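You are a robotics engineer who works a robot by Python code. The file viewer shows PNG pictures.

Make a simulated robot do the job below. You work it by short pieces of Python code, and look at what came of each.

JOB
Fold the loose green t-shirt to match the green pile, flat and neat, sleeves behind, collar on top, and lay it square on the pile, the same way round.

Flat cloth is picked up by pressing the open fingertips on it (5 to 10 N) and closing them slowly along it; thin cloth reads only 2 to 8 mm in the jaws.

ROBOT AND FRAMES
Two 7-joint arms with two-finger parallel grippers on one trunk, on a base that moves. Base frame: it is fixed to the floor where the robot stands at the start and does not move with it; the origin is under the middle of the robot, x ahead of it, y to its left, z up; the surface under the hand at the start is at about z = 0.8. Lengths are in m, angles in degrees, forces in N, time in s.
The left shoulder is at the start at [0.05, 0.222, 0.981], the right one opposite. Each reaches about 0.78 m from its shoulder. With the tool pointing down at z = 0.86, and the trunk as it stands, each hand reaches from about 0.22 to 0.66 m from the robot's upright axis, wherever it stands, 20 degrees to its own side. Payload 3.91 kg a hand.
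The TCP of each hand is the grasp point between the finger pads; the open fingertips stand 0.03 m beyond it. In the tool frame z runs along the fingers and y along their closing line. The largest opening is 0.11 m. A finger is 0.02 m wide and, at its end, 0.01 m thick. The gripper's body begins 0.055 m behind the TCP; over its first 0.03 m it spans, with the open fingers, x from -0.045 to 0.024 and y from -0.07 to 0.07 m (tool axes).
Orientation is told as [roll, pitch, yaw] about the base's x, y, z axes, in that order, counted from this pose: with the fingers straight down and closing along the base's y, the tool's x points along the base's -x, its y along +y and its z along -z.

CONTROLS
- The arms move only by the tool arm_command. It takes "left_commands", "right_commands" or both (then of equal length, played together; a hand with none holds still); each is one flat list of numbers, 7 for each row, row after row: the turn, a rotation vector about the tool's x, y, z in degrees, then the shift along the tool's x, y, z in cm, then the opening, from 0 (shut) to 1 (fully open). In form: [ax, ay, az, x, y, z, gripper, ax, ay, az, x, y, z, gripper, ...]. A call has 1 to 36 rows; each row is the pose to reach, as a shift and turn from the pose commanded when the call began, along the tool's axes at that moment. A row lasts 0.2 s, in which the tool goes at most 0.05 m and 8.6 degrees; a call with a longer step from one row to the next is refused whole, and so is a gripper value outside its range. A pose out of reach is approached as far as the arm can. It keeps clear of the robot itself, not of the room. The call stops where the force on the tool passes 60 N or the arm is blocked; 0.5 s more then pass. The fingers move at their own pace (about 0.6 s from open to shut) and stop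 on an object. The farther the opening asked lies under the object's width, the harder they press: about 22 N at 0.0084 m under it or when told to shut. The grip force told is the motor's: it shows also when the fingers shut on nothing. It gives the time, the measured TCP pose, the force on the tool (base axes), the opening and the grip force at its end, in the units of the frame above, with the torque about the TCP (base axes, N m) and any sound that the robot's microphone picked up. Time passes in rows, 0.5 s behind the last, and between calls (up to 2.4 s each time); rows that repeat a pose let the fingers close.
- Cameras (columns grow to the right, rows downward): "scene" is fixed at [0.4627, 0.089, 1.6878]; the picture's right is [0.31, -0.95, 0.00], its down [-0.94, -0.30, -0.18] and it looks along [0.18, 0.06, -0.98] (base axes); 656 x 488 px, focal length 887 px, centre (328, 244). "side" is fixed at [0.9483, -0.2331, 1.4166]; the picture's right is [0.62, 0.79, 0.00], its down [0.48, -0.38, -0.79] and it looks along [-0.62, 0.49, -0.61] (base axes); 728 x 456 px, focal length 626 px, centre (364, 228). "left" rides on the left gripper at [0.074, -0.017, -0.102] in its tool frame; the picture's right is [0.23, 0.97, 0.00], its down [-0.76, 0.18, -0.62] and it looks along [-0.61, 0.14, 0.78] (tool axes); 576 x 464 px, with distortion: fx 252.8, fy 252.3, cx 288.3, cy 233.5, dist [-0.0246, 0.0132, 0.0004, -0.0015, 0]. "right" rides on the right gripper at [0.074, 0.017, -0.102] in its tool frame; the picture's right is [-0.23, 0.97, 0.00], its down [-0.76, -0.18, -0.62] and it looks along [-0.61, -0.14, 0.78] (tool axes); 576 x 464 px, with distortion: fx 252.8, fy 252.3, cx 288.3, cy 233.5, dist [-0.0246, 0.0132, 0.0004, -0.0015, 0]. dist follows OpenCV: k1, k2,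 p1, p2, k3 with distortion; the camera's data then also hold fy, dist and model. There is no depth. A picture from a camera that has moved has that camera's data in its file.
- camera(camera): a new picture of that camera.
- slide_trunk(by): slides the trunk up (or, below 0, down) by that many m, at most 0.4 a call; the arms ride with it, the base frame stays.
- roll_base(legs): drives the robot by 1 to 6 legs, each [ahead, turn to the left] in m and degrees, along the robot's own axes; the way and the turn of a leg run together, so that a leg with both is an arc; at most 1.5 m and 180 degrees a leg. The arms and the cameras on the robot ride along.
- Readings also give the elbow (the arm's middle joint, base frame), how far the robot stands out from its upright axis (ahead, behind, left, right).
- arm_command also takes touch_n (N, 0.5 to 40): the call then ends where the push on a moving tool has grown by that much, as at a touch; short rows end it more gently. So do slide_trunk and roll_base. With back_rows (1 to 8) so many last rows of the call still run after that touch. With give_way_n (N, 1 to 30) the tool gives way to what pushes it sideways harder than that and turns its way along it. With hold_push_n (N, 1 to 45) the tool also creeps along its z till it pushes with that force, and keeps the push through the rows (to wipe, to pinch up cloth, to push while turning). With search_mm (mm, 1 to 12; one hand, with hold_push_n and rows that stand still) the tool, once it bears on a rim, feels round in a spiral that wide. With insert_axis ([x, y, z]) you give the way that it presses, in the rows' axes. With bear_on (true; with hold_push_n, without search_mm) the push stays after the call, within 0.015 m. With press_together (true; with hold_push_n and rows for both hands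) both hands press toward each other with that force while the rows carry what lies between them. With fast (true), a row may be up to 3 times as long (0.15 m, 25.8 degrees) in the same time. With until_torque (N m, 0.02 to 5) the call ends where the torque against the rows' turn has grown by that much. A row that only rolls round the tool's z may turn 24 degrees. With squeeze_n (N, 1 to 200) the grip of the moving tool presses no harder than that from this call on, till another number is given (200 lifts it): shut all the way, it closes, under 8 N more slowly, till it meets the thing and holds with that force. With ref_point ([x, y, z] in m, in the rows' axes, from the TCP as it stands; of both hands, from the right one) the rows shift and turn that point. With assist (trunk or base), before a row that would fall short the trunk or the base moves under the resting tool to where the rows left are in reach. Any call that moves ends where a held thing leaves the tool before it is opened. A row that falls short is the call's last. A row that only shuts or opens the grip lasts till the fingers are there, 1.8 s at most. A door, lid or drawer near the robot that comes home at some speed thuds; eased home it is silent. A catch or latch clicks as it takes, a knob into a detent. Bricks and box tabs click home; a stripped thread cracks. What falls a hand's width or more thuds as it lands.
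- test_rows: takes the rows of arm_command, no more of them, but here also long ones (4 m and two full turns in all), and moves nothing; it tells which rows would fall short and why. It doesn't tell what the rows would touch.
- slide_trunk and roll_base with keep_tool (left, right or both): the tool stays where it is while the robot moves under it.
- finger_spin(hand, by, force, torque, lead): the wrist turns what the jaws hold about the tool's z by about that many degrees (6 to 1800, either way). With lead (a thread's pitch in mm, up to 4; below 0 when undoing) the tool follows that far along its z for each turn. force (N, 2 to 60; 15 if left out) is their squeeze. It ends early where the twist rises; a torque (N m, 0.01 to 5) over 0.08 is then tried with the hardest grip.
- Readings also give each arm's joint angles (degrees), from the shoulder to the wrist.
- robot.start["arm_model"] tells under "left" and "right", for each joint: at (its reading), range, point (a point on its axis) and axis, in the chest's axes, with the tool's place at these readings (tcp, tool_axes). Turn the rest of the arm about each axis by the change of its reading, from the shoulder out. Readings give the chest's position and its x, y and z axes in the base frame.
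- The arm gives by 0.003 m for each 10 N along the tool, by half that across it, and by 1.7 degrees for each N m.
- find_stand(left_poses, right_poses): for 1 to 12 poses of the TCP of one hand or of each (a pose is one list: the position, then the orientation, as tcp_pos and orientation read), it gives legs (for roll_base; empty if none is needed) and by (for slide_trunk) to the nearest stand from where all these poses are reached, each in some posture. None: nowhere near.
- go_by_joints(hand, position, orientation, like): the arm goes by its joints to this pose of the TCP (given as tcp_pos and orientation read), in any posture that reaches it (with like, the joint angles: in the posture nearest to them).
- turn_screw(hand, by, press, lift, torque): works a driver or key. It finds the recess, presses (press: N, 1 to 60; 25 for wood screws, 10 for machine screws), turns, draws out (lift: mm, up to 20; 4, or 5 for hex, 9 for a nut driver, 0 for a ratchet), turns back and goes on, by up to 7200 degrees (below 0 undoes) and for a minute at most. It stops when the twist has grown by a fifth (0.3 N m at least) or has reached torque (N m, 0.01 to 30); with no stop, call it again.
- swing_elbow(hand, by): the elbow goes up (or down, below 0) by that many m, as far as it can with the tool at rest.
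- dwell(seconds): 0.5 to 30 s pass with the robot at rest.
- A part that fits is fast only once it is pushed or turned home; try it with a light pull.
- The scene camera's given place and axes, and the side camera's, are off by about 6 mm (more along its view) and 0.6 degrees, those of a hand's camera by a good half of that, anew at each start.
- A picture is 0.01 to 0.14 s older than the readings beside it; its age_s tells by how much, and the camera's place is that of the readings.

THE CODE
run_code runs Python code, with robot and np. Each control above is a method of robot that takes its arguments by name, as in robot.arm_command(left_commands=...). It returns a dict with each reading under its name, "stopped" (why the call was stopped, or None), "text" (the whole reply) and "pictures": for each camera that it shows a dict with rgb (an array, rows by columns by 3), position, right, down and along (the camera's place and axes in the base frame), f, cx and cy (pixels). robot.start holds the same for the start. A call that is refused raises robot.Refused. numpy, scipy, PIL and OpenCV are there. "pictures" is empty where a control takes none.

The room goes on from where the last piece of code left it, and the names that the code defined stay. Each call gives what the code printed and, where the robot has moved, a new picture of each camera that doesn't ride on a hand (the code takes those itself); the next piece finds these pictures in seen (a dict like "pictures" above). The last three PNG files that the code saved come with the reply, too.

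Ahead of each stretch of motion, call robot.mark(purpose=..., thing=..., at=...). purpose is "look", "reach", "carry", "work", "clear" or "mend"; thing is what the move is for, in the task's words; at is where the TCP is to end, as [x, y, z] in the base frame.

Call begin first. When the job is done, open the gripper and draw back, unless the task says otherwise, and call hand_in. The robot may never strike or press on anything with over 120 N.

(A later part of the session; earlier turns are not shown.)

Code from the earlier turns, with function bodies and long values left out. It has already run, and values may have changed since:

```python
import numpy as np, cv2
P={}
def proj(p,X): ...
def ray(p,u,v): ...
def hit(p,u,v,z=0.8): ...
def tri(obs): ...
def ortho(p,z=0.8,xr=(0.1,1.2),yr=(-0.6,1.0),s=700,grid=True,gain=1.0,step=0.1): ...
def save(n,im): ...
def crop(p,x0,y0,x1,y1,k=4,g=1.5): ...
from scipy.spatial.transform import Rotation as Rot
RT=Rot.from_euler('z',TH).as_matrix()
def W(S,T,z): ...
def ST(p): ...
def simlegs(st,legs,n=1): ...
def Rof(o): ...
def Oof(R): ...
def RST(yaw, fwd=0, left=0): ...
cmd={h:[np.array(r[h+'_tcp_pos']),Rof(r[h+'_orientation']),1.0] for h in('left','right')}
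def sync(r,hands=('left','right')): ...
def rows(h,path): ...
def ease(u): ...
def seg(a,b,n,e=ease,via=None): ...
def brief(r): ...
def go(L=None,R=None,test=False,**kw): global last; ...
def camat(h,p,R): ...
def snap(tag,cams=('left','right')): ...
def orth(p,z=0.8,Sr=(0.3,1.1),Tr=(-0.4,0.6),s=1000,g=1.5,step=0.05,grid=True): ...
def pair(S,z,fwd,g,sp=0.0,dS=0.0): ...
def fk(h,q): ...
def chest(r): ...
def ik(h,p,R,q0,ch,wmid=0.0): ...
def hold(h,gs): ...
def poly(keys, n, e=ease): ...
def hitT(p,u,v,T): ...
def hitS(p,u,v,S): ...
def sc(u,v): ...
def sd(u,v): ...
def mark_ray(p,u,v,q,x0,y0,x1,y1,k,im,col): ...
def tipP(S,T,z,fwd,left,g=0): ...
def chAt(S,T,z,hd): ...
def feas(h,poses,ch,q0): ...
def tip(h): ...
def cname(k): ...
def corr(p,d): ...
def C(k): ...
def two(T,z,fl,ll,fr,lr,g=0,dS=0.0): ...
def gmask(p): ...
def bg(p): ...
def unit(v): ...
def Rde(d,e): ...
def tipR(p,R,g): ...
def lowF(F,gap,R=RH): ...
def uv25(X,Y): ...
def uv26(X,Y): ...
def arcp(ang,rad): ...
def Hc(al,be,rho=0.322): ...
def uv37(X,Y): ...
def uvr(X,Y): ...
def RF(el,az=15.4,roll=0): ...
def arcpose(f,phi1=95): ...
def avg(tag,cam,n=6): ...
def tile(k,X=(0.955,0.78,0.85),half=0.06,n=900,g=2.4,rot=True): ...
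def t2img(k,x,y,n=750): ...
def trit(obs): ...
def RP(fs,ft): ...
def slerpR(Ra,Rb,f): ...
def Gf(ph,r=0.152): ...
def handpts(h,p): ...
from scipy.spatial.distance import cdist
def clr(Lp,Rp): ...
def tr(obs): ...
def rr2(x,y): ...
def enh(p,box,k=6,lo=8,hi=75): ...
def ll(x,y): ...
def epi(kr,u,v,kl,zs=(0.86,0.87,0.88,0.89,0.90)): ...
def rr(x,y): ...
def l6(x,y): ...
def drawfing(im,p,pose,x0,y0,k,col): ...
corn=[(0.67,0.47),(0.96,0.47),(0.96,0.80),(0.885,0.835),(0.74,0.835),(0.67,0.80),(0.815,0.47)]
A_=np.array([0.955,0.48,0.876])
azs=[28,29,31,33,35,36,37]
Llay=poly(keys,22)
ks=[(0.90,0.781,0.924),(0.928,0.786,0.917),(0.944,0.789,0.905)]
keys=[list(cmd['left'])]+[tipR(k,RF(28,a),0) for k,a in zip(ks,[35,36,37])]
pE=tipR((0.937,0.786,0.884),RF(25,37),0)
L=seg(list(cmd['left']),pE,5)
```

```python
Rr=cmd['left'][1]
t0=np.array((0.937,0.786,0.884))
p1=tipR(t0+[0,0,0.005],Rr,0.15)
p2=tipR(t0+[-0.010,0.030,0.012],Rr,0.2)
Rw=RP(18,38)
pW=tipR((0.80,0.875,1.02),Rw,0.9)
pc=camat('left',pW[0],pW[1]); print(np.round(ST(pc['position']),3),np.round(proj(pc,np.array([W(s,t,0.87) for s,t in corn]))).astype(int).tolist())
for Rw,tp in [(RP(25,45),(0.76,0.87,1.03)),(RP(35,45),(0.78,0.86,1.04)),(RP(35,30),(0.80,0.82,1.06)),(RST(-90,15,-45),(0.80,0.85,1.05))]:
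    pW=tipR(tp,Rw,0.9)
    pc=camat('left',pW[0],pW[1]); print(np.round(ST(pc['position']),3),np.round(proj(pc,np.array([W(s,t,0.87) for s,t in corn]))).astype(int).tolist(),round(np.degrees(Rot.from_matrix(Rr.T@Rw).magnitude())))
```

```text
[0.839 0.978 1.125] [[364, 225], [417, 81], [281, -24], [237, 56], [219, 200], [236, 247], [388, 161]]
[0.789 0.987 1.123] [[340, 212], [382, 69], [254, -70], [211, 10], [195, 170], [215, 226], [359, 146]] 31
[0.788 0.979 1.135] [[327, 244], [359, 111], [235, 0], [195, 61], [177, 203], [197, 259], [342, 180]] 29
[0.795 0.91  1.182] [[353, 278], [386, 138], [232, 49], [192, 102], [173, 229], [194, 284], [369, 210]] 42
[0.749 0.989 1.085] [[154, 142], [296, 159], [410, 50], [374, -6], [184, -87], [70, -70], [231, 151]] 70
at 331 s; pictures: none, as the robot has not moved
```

```python
Rw=RP(37,45); pW=tipR((0.79,0.865,1.03),Rw,1.0)
pc=camat('left',pW[0],pW[1]); print(np.round(ST(pc['position']),3),np.round(proj(pc,np.array([W(s,t,0.87) for s,t in corn]))).astype(int).tolist())
L=[p1,p1]+poly([p1,p2,tipR((0.895,0.86,0.93),slerpR(Rr,Rw,0.3),0.4),pW],13)
print(robot.test_rows(left_commands=rows('left',L))['text'][:200], min(clr(L,[cmd['right']]*len(L))))
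robot.mark(purpose='clear',thing='far shoulder of the green t-shirt',at=[float(x) for x in pW[0]])
r=go(L=L)
for c in ['left','right','side']: avg('94',c,8)
save('a.png',crop(P['right94'],130,0,470,300,k=4,g=1.9))
save('b.png',crop(P['left94'],130,0,450,300,k=4,g=1.9))
save('c.png',orth(P['right94'],0.875,(0.63,1.01),(0.43,0.89),2600,g=1.9,step=0.02))
```

```text
[0.793 0.984 1.125] [[330, 254], [361, 123], [243, 20], [204, 78], [184, 218], [203, 274], [345, 191]]
every row is in reach 0.254
t 334.7 stopped None
  left ST [0.776  0.8835 1.0482] o [47.9, 19.4, -153.1] F [-0.1  1.7  1.4] gap 0.1099 gf 0.0 q [74.9, 77.6, -73.6, 85.2, -52.3, 58.7, 6.7] elb [0.399 1.011 1.163]
  right ST [0.79  0.535 1.13 ] o [17.9, 35.7, -61.2] F [ 0.6  0.3 -1.6] gap 0.099 gf 0.0 q [116.7, 20.4, -112.6, 78.8, -38.2, 51.0, -64.1] elb [0.589 0.198 1.301]
  chest [0.275 0.5   1.179] [0.215, 0.5243, 7.2]
at 335 s; pictures: scene, side, a.png, b.png, c.png
```

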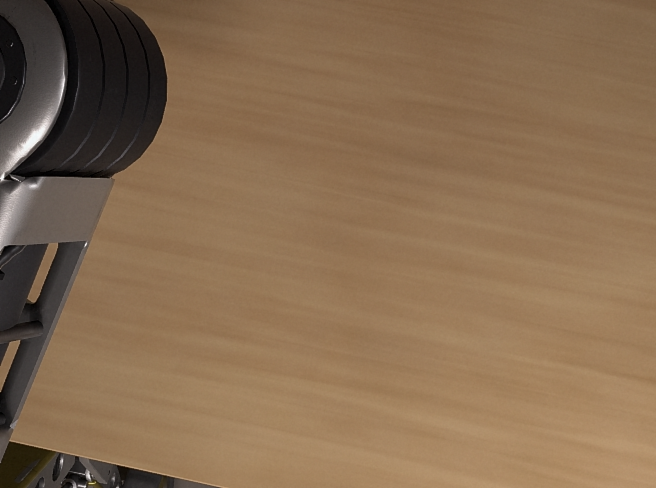

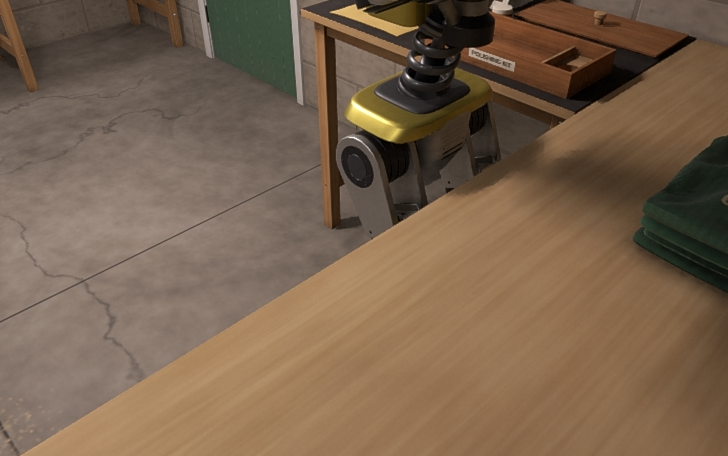

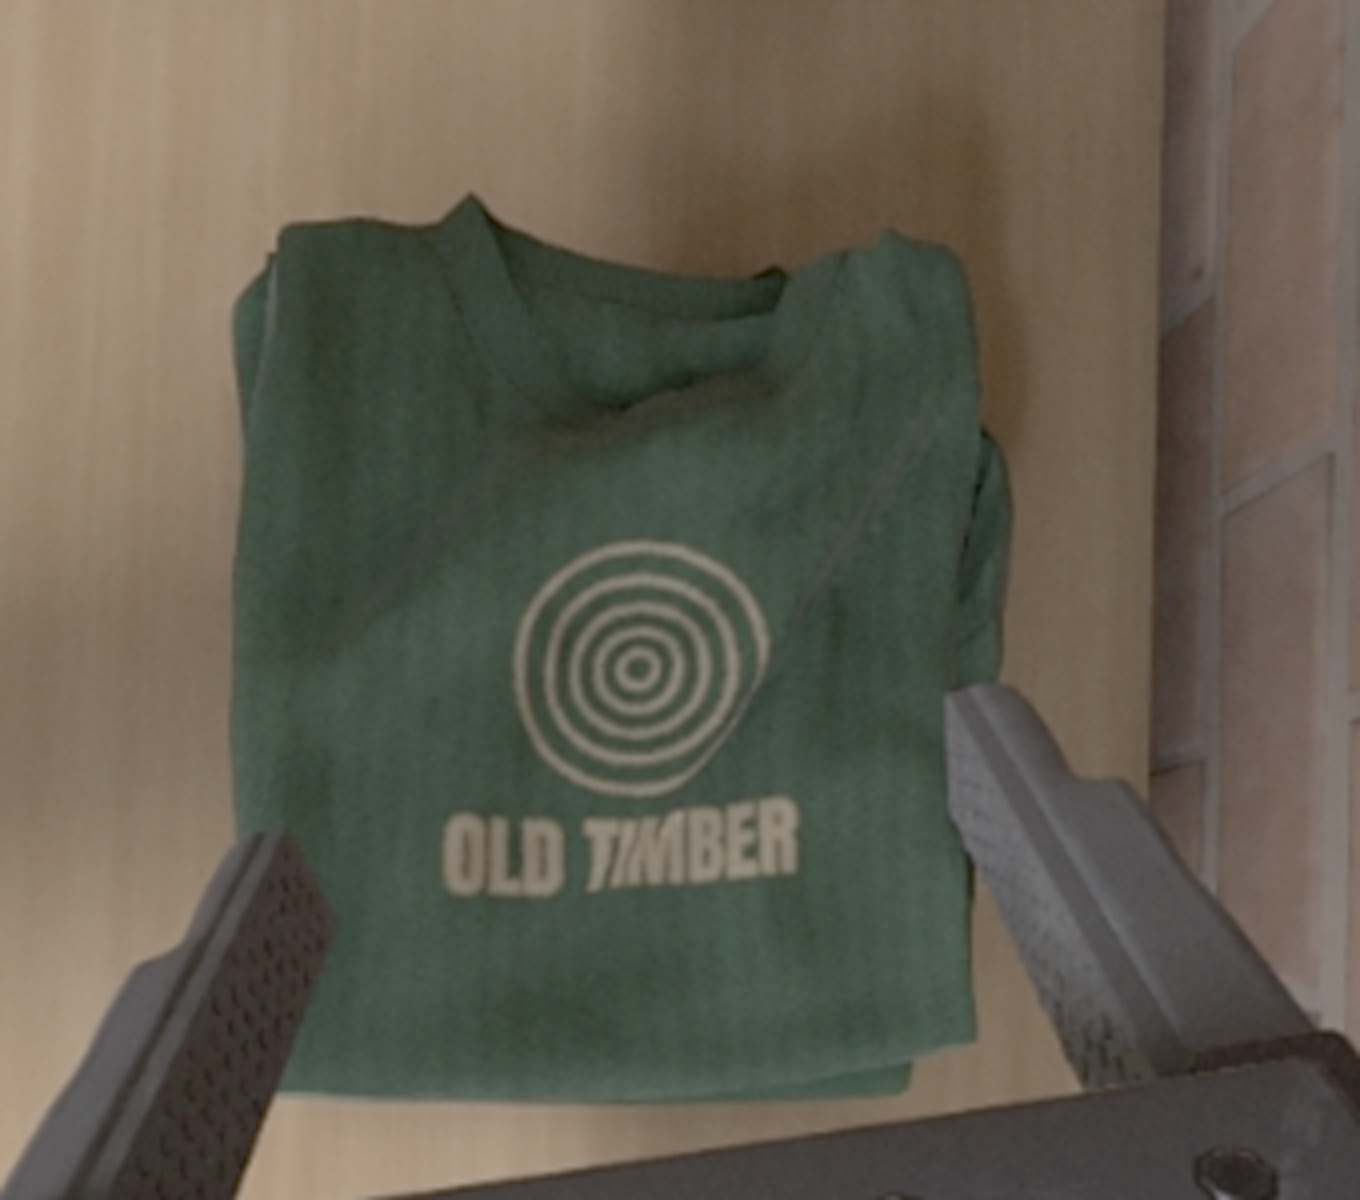

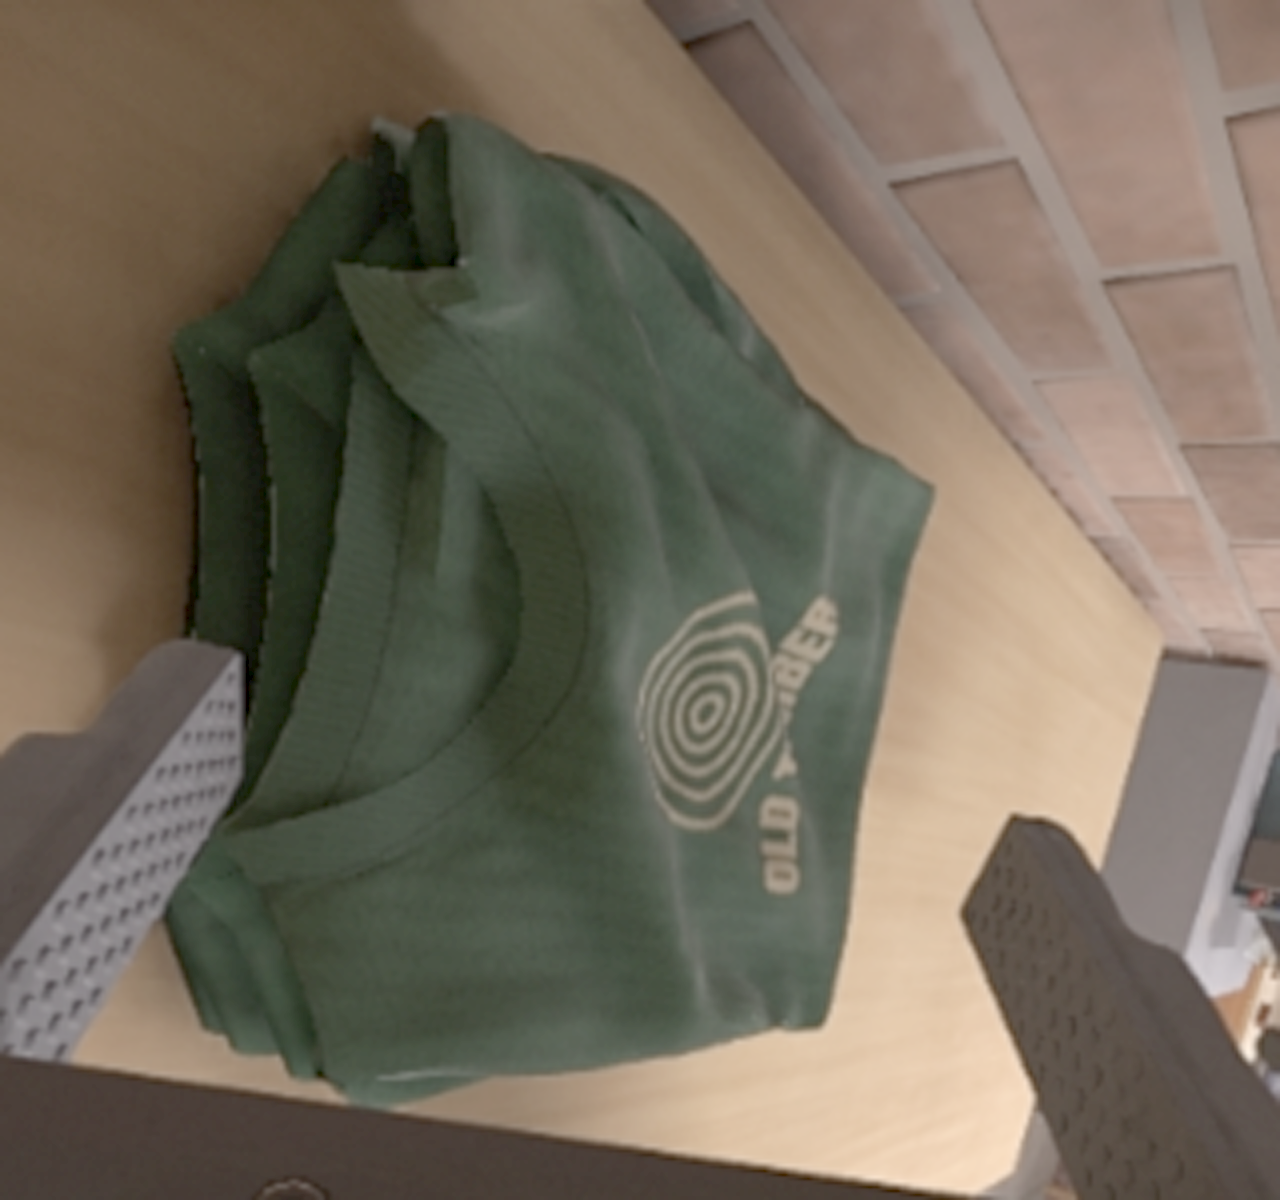

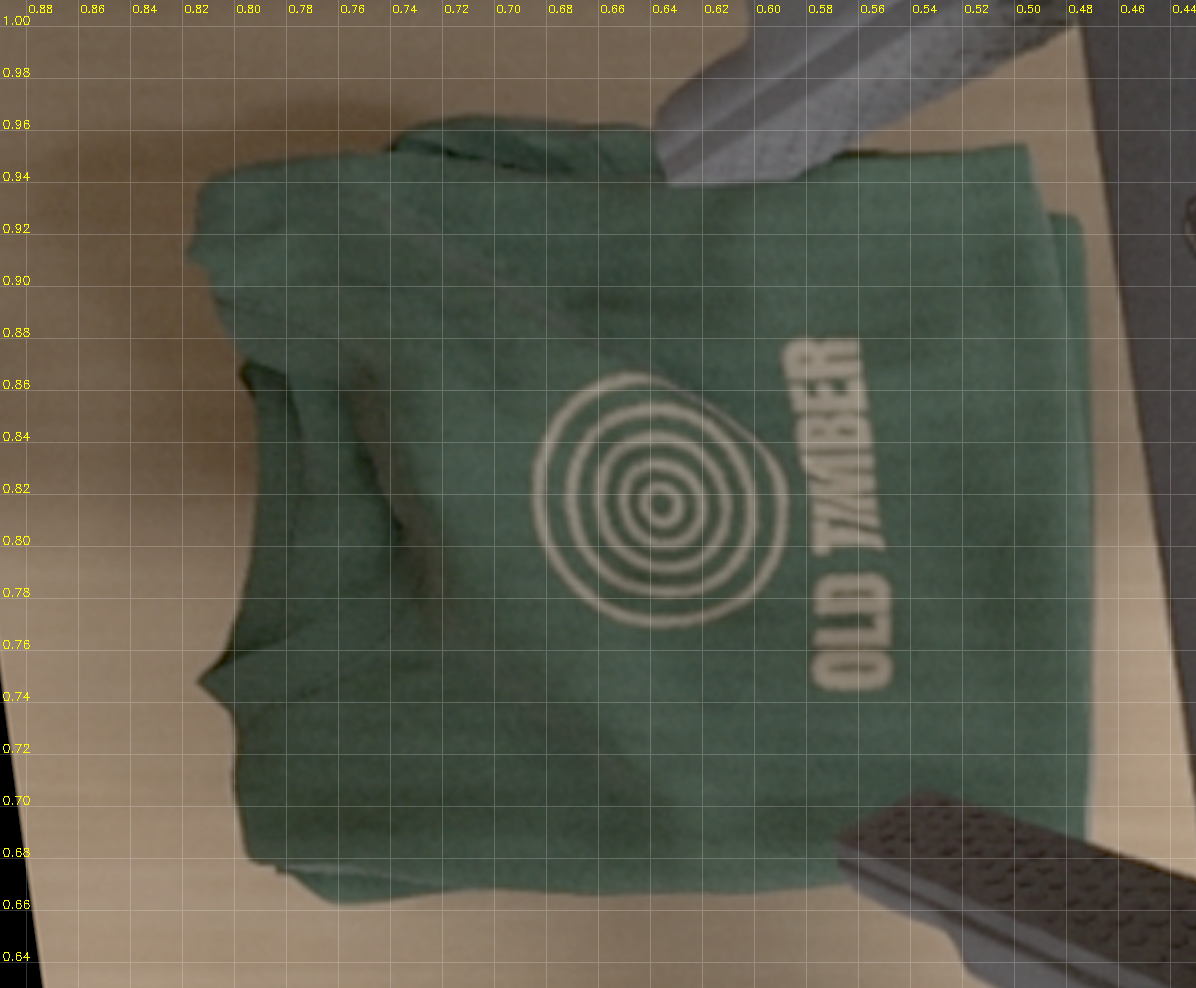

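```python
def c4(x,y): return (130+x/4,y/4)
for n,a,b in [('logo centre',(637,669),(709,713)),('logo far',(767,640),(750,597)),('logo top',(640,542),(641,712)),('logo near',(516,665),(697,826)),('O',(462,855),(780,877)),('R',(780,835),(822,615)),('far bottom corner',(973,1040),(933,487)),('front neck',(640,402),(518,640)),('far shoulder pt',(888,230),(462,262)),('bulge',(990,432),(548,155)),('far corner',(950,250),(440,115)),('near neck tip',(471,194),(215,835)),('near corner',(283,228),(322,1072)),('far neck',(838,252),(420,290)),('far fold mid',(945,650),(770,370))]:
    print(n,tr([('right94',*c4(*a)),('left94',*c4(*b))]))
save('a.png',crop(P['side94'],600,100,728,310,k=6,g=1.8))
save('b.png',enh(P['left94'],(160,10,380,290),5,5,90))
```

```text
logo centre (array([0.8185, 0.6391, 0.8761]), [[0.4, 0.0], [-0.1, 0.4]])
logo far (array([0.8647, 0.6484, 0.8904]), [[-0.3, 0.0], [0.1, -0.3]])
logo top (array([0.8149, 0.6865, 0.8803]), [[-1.9, -0.1], [0.6, -2.0]])
logo near (array([0.7726, 0.6372, 0.8809]), [[0.4, 0.1], [-0.1, 0.4]])
O (array([0.7543, 0.5655, 0.8834]), [[0.6, 0.1], [-0.1, 0.4]])
R (array([0.8739, 0.5764, 0.8803]), [[0.2, 0.0], [-0.1, 0.1]])
far bottom corner (array([0.9547, 0.4978, 0.8788]), [[0.9, -0.0], [-0.4, 0.7]])
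front neck (array([0.8213, 0.7457, 0.8713]), [[2.0, 0.0], [-0.6, 2.4]])
far shoulder pt (array([0.909 , 0.8076, 0.8926]), [[-0.7, 0.2], [0.4, -1.1]])
bulge (array([0.9701, 0.7538, 0.8543]), [[0.1, -0.0], [-0.1, 0.1]])
far corner (array([0.9414, 0.8124, 0.8799]), [[0.6, -0.2], [-0.3, 0.9]])
near neck tip (array([0.7505, 0.8321, 0.8575]), [[-0.3, -0.0], [0.1, -0.4]])
near corner (array([0.683 , 0.7983, 0.8768]), [[-0.3, -0.1], [0.0, -0.3]])
far neck (array([0.8987, 0.8091, 0.8781]), [[2.2, -0.5], [-1.0, 3.5]])
far fold mid (array([0.9436, 0.6526, 0.879 ]), [[2.3, -0.4], [-1.2, 2.3]])
at 335 s; pictures: a.png, b.png
```

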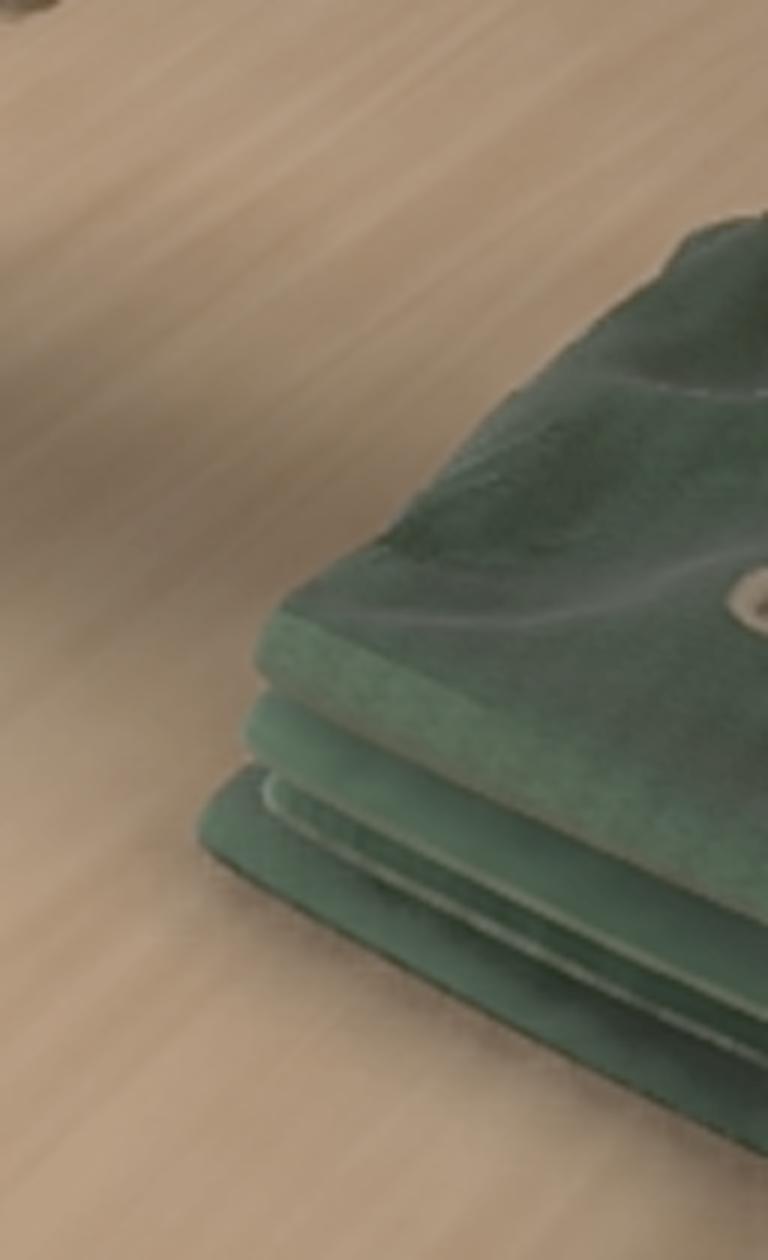

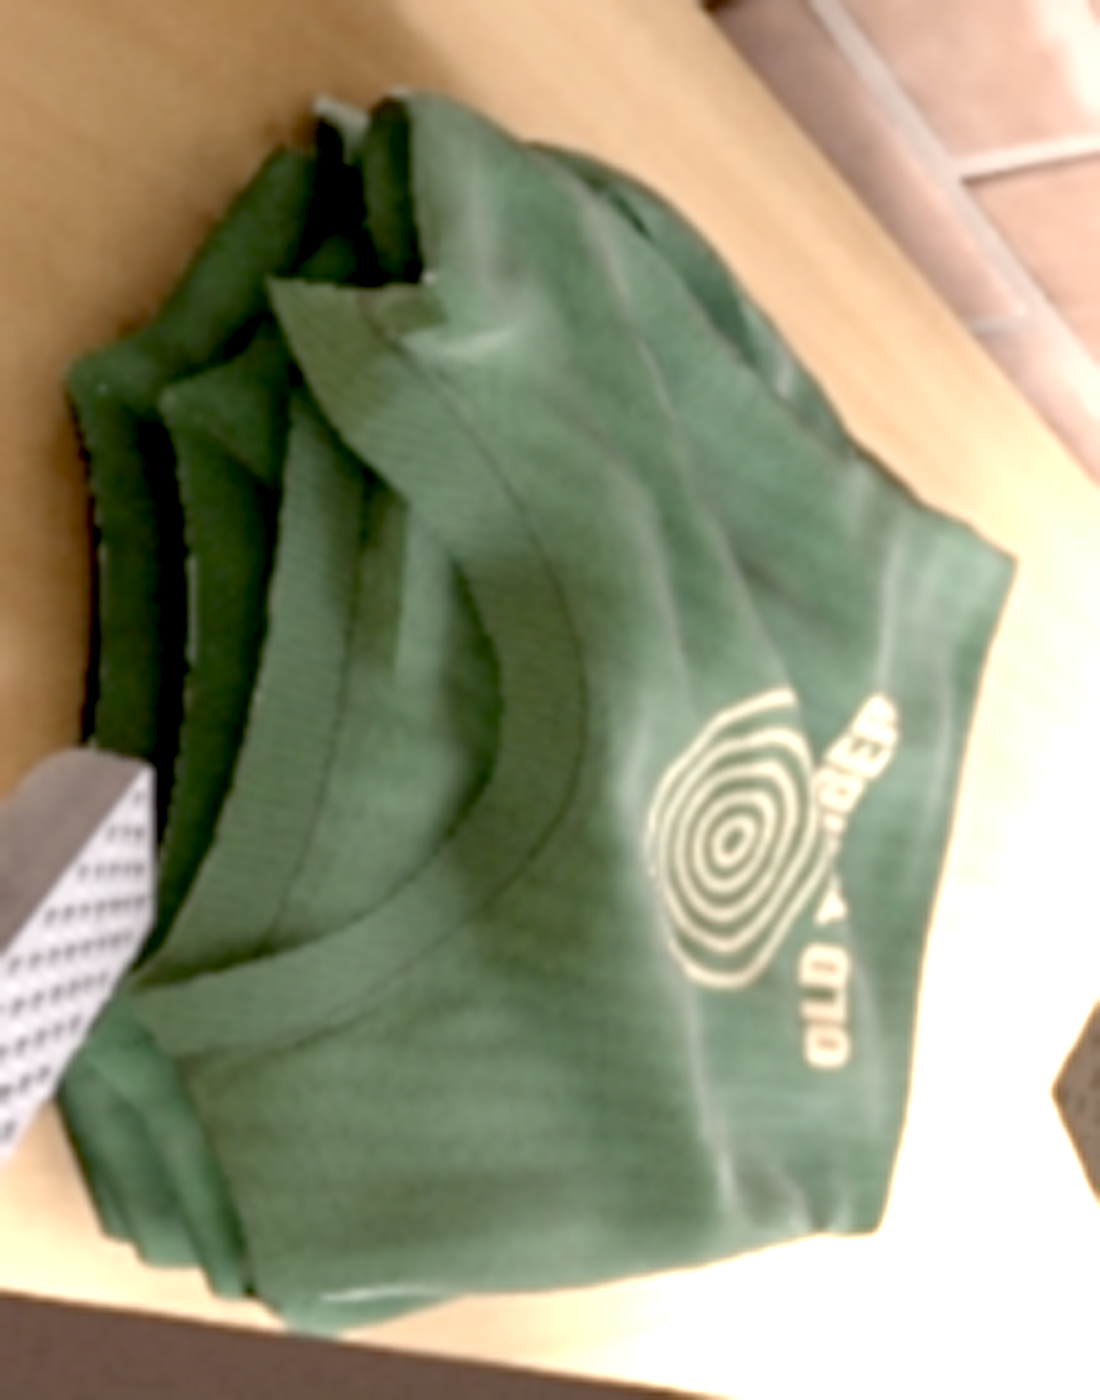

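```python
print(np.round(ST(P['left93']['position']),3))
for x,y in [(636,302),(690,350),(745,430),(775,465),(810,460),(850,455),(900,478),(930,510),(948,570)]:
    print((x,y),[np.round(hitT(P['left93'],x/3,y/3,T_)[[0,2]],3).tolist() for T_ in (0.79,0.75,0.70,0.65)])
for x,y in [(548,155),(600,165),(660,205),(700,255),(750,330),(800,390)]:
    print('L94',(x,y),[np.round(ST(hit(P['left94'],*c4(x,y),z))[:2],3).tolist() for z in (0.855,0.87)])
for x,y in [(1005,460),(1013,510),(1005,600),(1000,670),(975,880),(972,950)]:
    print('R94',(x,y),[np.round(ST(hit(P['right94'],*c4(x,y),z))[:2],3).tolist() for z in (0.855,0.87)])
for x,y in [(234,310),(240,430),(234,600),(230,740),(280,1090),(600,1100),(905,1090)]:
    print('R94 near',(x,y),[np.round(ST(hit(P['right94'],*c4(x,y),z))[:2],3).tolist() for z in (0.84,0.855,0.87)])
print(tr([('right94',*c4(234,312)),('left94',*c4(365,1103))]))
```

```text
[0.921 0.931 0.922]
(636, 302) [[0.972, 0.809], [0.987, 0.777], [1.005, 0.736], [1.024, 0.696]]
(690, 350) [[0.967, 0.826], [0.98, 0.798], [0.997, 0.764], [1.013, 0.729]]
(745, 430) [[0.956, 0.845], [0.966, 0.823], [0.979, 0.795], [0.991, 0.768]]
(775, 465) [[0.952, 0.854], [0.961, 0.835], [0.972, 0.811], [0.983, 0.786]]
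(810, 460) [[0.955, 0.86], [0.965, 0.843], [0.978, 0.821], [0.99, 0.799]]
(850, 455) [[0.959, 0.868], [0.971, 0.852], [0.984, 0.833], [0.998, 0.813]]
(900, 478) [[0.959, 0.879], [0.97, 0.866], [0.984, 0.851], [0.997, 0.836]]
(930, 510) [[0.956, 0.887], [0.966, 0.877], [0.978, 0.864], [0.99, 0.852]]
(948, 570) [[0.947, 0.895], [0.954, 0.887], [0.963, 0.878], [0.972, 0.868]]
L94 (548, 155) [[0.969, 0.755], [0.959, 0.768]]
L94 (600, 165) [[0.978, 0.733], [0.968, 0.747]]
L94 (660, 205) [[0.982, 0.703], [0.972, 0.718]]
L94 (700, 255) [[0.979, 0.677], [0.969, 0.694]]
L94 (750, 330) [[0.97, 0.638], [0.96, 0.657]]
L94 (800, 390) [[0.964, 0.595], [0.955, 0.616]]
R94 (1005, 460) [[0.973, 0.739], [0.965, 0.731]]
R94 (1013, 510) [[0.977, 0.718], [0.969, 0.711]]
R94 (1005, 600) [[0.974, 0.679], [0.966, 0.673]]
R94 (1000, 670) [[0.972, 0.649], [0.965, 0.645]]
R94 (975, 880) [[0.963, 0.56], [0.956, 0.559]]
R94 (972, 950) [[0.962, 0.531], [0.955, 0.531]]
R94 near (234, 310) [[0.653, 0.782], [0.658, 0.773], [0.662, 0.764]]
R94 near (240, 430) [[0.657, 0.733], [0.661, 0.726], [0.666, 0.718]]
R94 near (234, 600) [[0.657, 0.664], [0.661, 0.659], [0.666, 0.654]]
R94 near (230, 740) [[0.657, 0.607], [0.662, 0.604], [0.666, 0.602]]
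R94 near (280, 1090) [[0.681, 0.468], [0.684, 0.47], [0.688, 0.472]]
R94 near (600, 1100) [[0.809, 0.465], [0.808, 0.467], [0.807, 0.469]]
R94 near (905, 1090) [[0.94, 0.47], [0.934, 0.472], [0.928, 0.474]]
(array([0.664 , 0.7713, 0.8663]), [[0.3, 0.2], [-0.0, 0.4]])
at 335 s; pictures: none, as the robot has not moved
```

```python
out=[]
for k,p in P.items():
    if not (k.startswith('left') or k.startswith('right')): continue
    try:
        q=proj(p,np.array([W(s,t,0.857) for s,t in [(0.678,0.478),(0.953,0.478),(0.953,0.80),(0.678,0.80)]]))
    except Exception as e: continue
    ok=np.all((q[:,0]>0)&(q[:,0]<576)&(q[:,1]>0)&(q[:,1]<320))
    if ok: out.append((k,np.round(ST(p['position']),2).tolist()))
print(out)
```

```text
[('left2', [0.66, 0.39, 1.23]), ('right18', [0.53, 0.47, 1.38]), ('left22', [0.63, 0.7, 1.27]), ('right22', [0.5, 0.36, 1.11]), ('right24', [0.5, 0.36, 1.11]), ('right26', [0.5, 0.36, 1.11]), ('right28', [0.5, 0.36, 1.11]), ('right29', [0.5, 0.36, 1.11]), ('right30', [0.5, 0.36, 1.11]), ('right31', [0.5, 0.36, 1.11]), ('right35', [0.5, 0.36, 1.11]), ('right36', [0.64, 0.57, 1.25]), ('right37', [0.64, 0.57, 1.25]), ('right38', [0.5, 0.54, 1.21]), ('right39', [0.5, 0.54, 1.21]), ('right40', [0.5, 0.54, 1.21]), ('right41', [0.5, 0.54, 1.21]), ('right42', [0.5, 0.54, 1.21]), ('right43', [0.5, 0.54, 1.21]), ('right44', [0.5, 0.54, 1.21]), ('right45', [0.5, 0.54, 1.21]), ('right46', [0.5, 0.54, 1.21]), ('right47', [0.5, 0.54, 1.21]), ('right48', [0.5, 0.54, 1.21]), ('right49', [0.5, 0.54, 1.21]), ('right50', [0.5, 0.54, 1.21]), ('right51', [0.64, 0.57, 1.25]), ('rightt', [0.78, 0.53, 1.26]), ('right52', [0.66, 0.61, 1.24]), ('right53', [0.66, 0.61, 1.24]), ('right54', [0.66, 0.61, 1.24]), ('leftt', [0.79, 0.98, 1.12]), ('right55', [0.58, 0.52, 1.18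]), ('right56', [0.58, 0.52, 1.18]), ('right57', [0.58, 0.52, 1.18]), ('right58', [0.58, 0.52, 1.18]), ('right59', [0.75, 0.58, 1.2]), ('right90', [0.78, 0.53, 1.26]), ('right91', [0.78, 0.53, 1.26]), ('right92', [0.78, 0.53, 1.26]), ('right93', [0.78, 0.53, 1.26]), ('left94', [0.79, 0.98, 1.12]), ('right94', [0.78, 0.53, 1.26])]
at 335 s; pictures: none, as the robot has not moved
```

```python
a=orth(P['left2'],0.852,(0.63,1.01),(0.43,0.89),2000,g=1.9,step=0.02)
b=orth(P['left22'],0.852,(0.63,1.01),(0.43,0.89),2000,g=1.9,step=0.02)
c=orth(P['right18'],0.852,(0.63,1.01),(0.43,0.89),2000,g=1.9,step=0.02)
d=orth(P['right94'],0.868,(0.63,1.01),(0.43,0.89),2000,g=1.9,step=0.02)
save('a.png',np.vstack([np.hstack([a,b]),np.hstack([c,d])]))
```

```text
at 335 s; pictures: a.png
```

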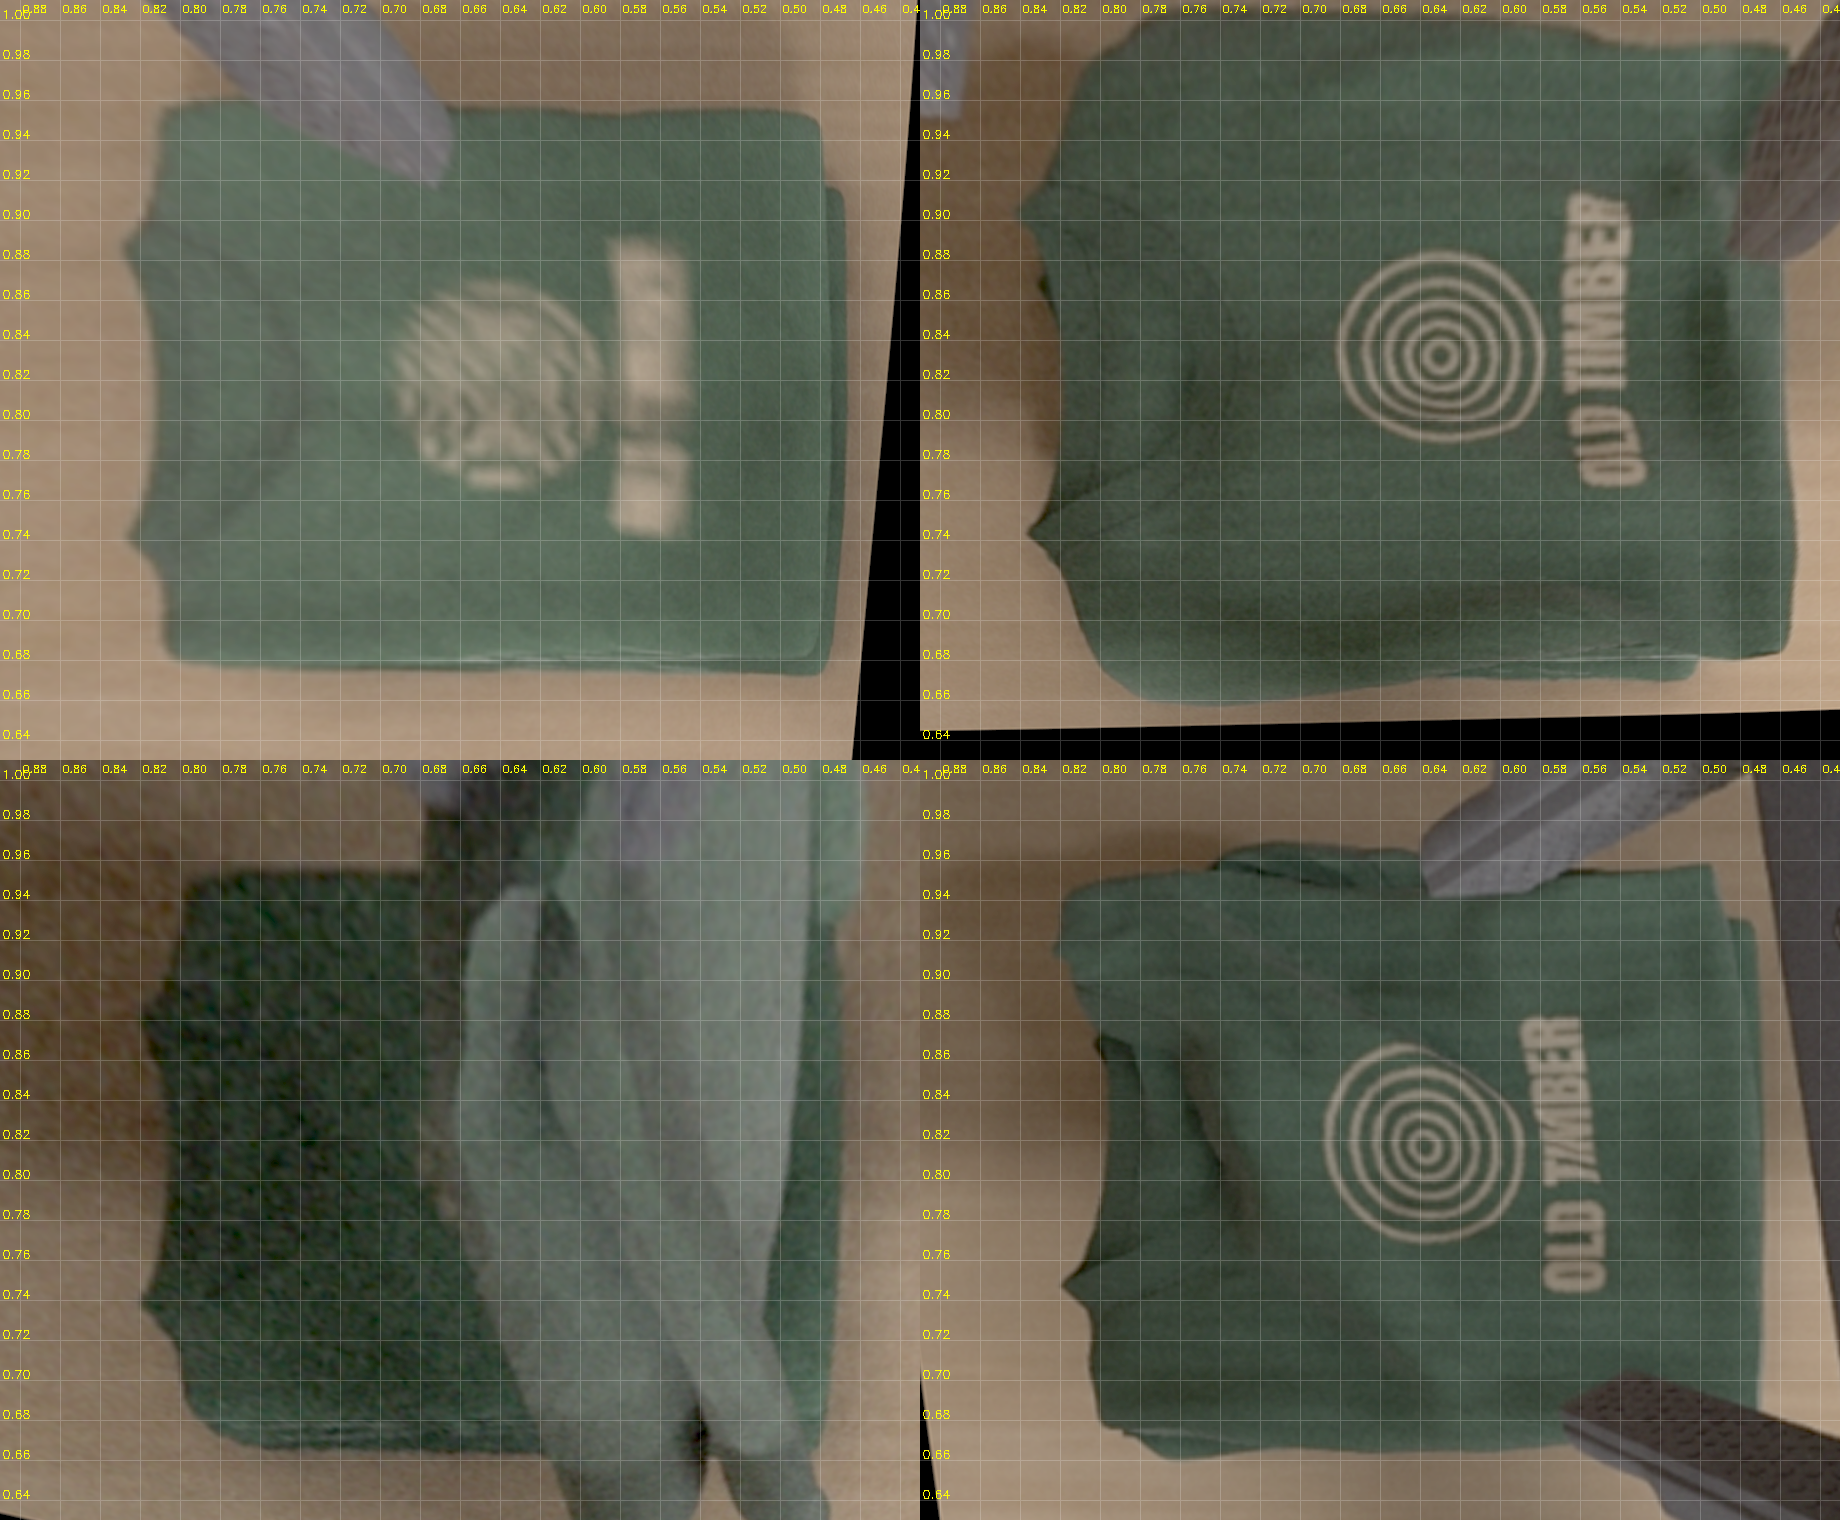

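```python
def curve_match(cr,cl,n=7,kr='right94',kl='left94'):
    cr=np.array([c4(*p) for p in cr]); cl=np.array([c4(*p) for p in cl])
    def res(c,m):
        d=np.r_[0,np.cumsum(np.linalg.norm(np.diff(c,axis=0),axis=1))]; u=np.linspace(0,d[-1],m)
        return np.stack([np.interp(u,d,c[:,0]),np.interp(u,d,c[:,1])],1)
    A=res(cr,n); B=res(cl,300); zs=np.arange(0.84,0.93,0.0005)
    for u,v in A:
        X=np.array([hit(P[kr],u,v,z) for z in zs]); q=proj(P[kl],X)
        D=cdist(q,B); i,j=np.unravel_index(D.argmin(),D.shape)
        print(np.round(ST(X[i]),3), round(D.min(),1))
print('ridge'); curve_match([(740,690),(775,620),(830,540),(880,470),(930,395)],[(790,700),(755,595),(690,460),(640,320),(605,220)])
print('collar seam'); curve_match([(430,240),(470,340),(520,400)],[(255,890),(400,860),(520,770),(585,650)],4)
print('far fold'); curve_match([(975,300),(980,400),(965,520),(945,650)],[(480,120),(560,170),(640,235),(720,330),(790,400)],5)
```

```text
ridge
[0.854 0.626 0.888] 0.1
[0.862 0.645 0.892] 0.1
[0.874 0.664 0.892] 0.1
[0.886 0.684 0.891] 0.1
[0.9   0.704 0.889] 0.2
[0.912 0.723 0.891] 0.2
[0.924 0.741 0.893] 0.2
collar seam
[0.731 0.812 0.849] 0.2
[0.742 0.783 0.858] 0.1
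[0.753 0.76  0.861] 0.0
[0.769 0.742 0.863] 0.2
far fold
[0.935 0.77  0.907] 0.1
[0.943 0.745 0.894] 0.1
[0.942 0.713 0.89 ] 0.1
[0.936 0.678 0.893] 0.1
[0.935 0.646 0.885] 2.8
at 335 s; pictures: none, as the robot has not moved
```

```python
g=0.5
pa=tipR((0.99,0.715,0.93),RP(33,6),g)
pb=tipR((1.006,0.70,0.848),RP(32,0),g)
L=poly([list(cmd['left']),tipR((0.92,0.77,0.99),RP(35,22),0.7),pa,tipR((1.006,0.703,0.885),RP(33,1),g),pb],18)
pc_=tipR((0.964,0.70,0.857),RP(20,0),g)
Lp=seg(pb,pc_,7)
print(robot.test_rows(left_commands=rows('left',L+Lp))['text'][:400])
print(clr(L+Lp,[cmd['right']]*len(L+Lp)))
print([round(float((handpts('left',l)@RT)[:,0].max()),3) for l in L+Lp])
print([round(np.degrees(Rot.from_matrix(a[1].T@b[1]).magnitude()),1) for a,b in zip([cmd['left']]+L[:-1],L)])
```

```text
every row is in reach
[0.247, 0.238, 0.229, 0.22, 0.212, 0.206, 0.188, 0.171, 0.158, 0.146, 0.141, 0.133, 0.113, 0.1, 0.091, 0.09, 0.094, 0.099, 0.097, 0.094, 0.091, 0.089, 0.087, 0.086, 0.085]
[0.828, 0.838, 0.851, 0.864, 0.879, 0.895, 0.912, 0.929, 0.946, 0.962, 0.978, 0.993, 1.007, 1.014, 1.02, 1.023, 1.024, 1.025, 1.024, 1.023, 1.021, 1.02, 1.018, 1.016, 1.015]
[np.float64(1.6), np.float64(2.1), np.float64(2.4), np.float64(2.7), np.float64(3.0), np.float64(3.2), np.float64(3.4), np.float64(3.5), np.float64(3.6), np.float64(3.7), np.float64(3.6), np.float64(3.5), np.float64(3.3), np.float64(2.2), np.float64(2.0), np.float64(1.0), np.float64(0.6), np.float64(0.5)]
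at 335 s; pictures: scene, side
```

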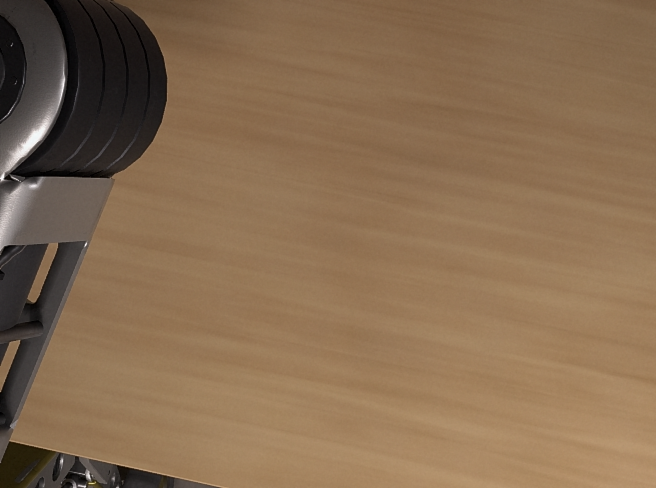

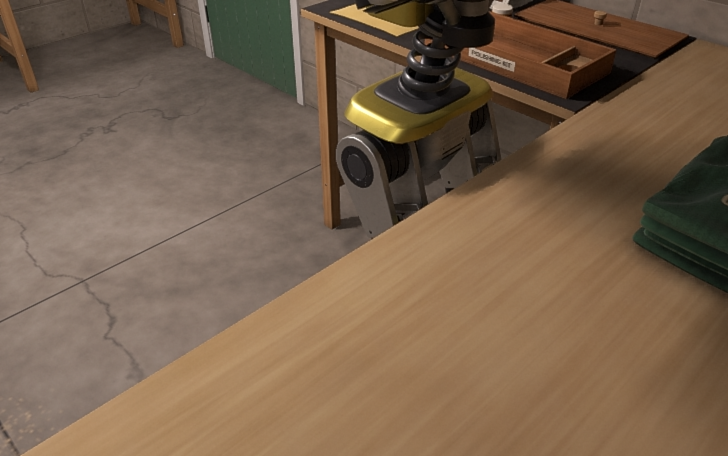

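```python
pb=tipR((1.003,0.70,0.852),RP(30.5,0),g)
L=poly([list(cmd['left']),tipR((0.92,0.77,0.99),RP(35,22),0.7),pa,tipR((1.005,0.703,0.885),RP(32,1),g),pb],16)
print(robot.test_rows(left_commands=rows('left',L))['text'][:400])
robot.mark(purpose='mend',thing='far side of the green t-shirt: pat the bulge in',at=[float(x) for x in pc_[0]])
r=go(L=L)
for c in ['left']: avg('95',c,6)
save('a.png',crop(P['left95'],0,0,576,400,k=2.8,g=1.9))
save('b.png',orth(P['left95'],0.86,(0.88,1.04),(0.50,0.88),3500,g=1.9,step=0.01))
```

```text
every row is in reach
t 338.5 stopped None
  left ST [0.9855 0.7015 0.8737] o [-0.3, 30.2, -174.0] F [-0.   0.8  1.1] gap 0.0549 gf 0.0 q [76.0, 3.0, -90.7, 12.6, -98.0, 46.3, 11.9] elb [0.611 0.724 1.108]
  right ST [0.7901 0.535  1.1299] o [17.9, 35.7, -61.2] F [ 1.1  1.2 -1.6] gap 0.099 gf 0.0 q [116.6, 20.4, -112.7, 78.9, -38.3, 50.8, -64.1] elb [0.589 0.198 1.302]
  chest [0.275 0.5   1.181] [0.215, 0.5243, 7.2]
at 339 s; pictures: scene, side, a.png, b.png
```

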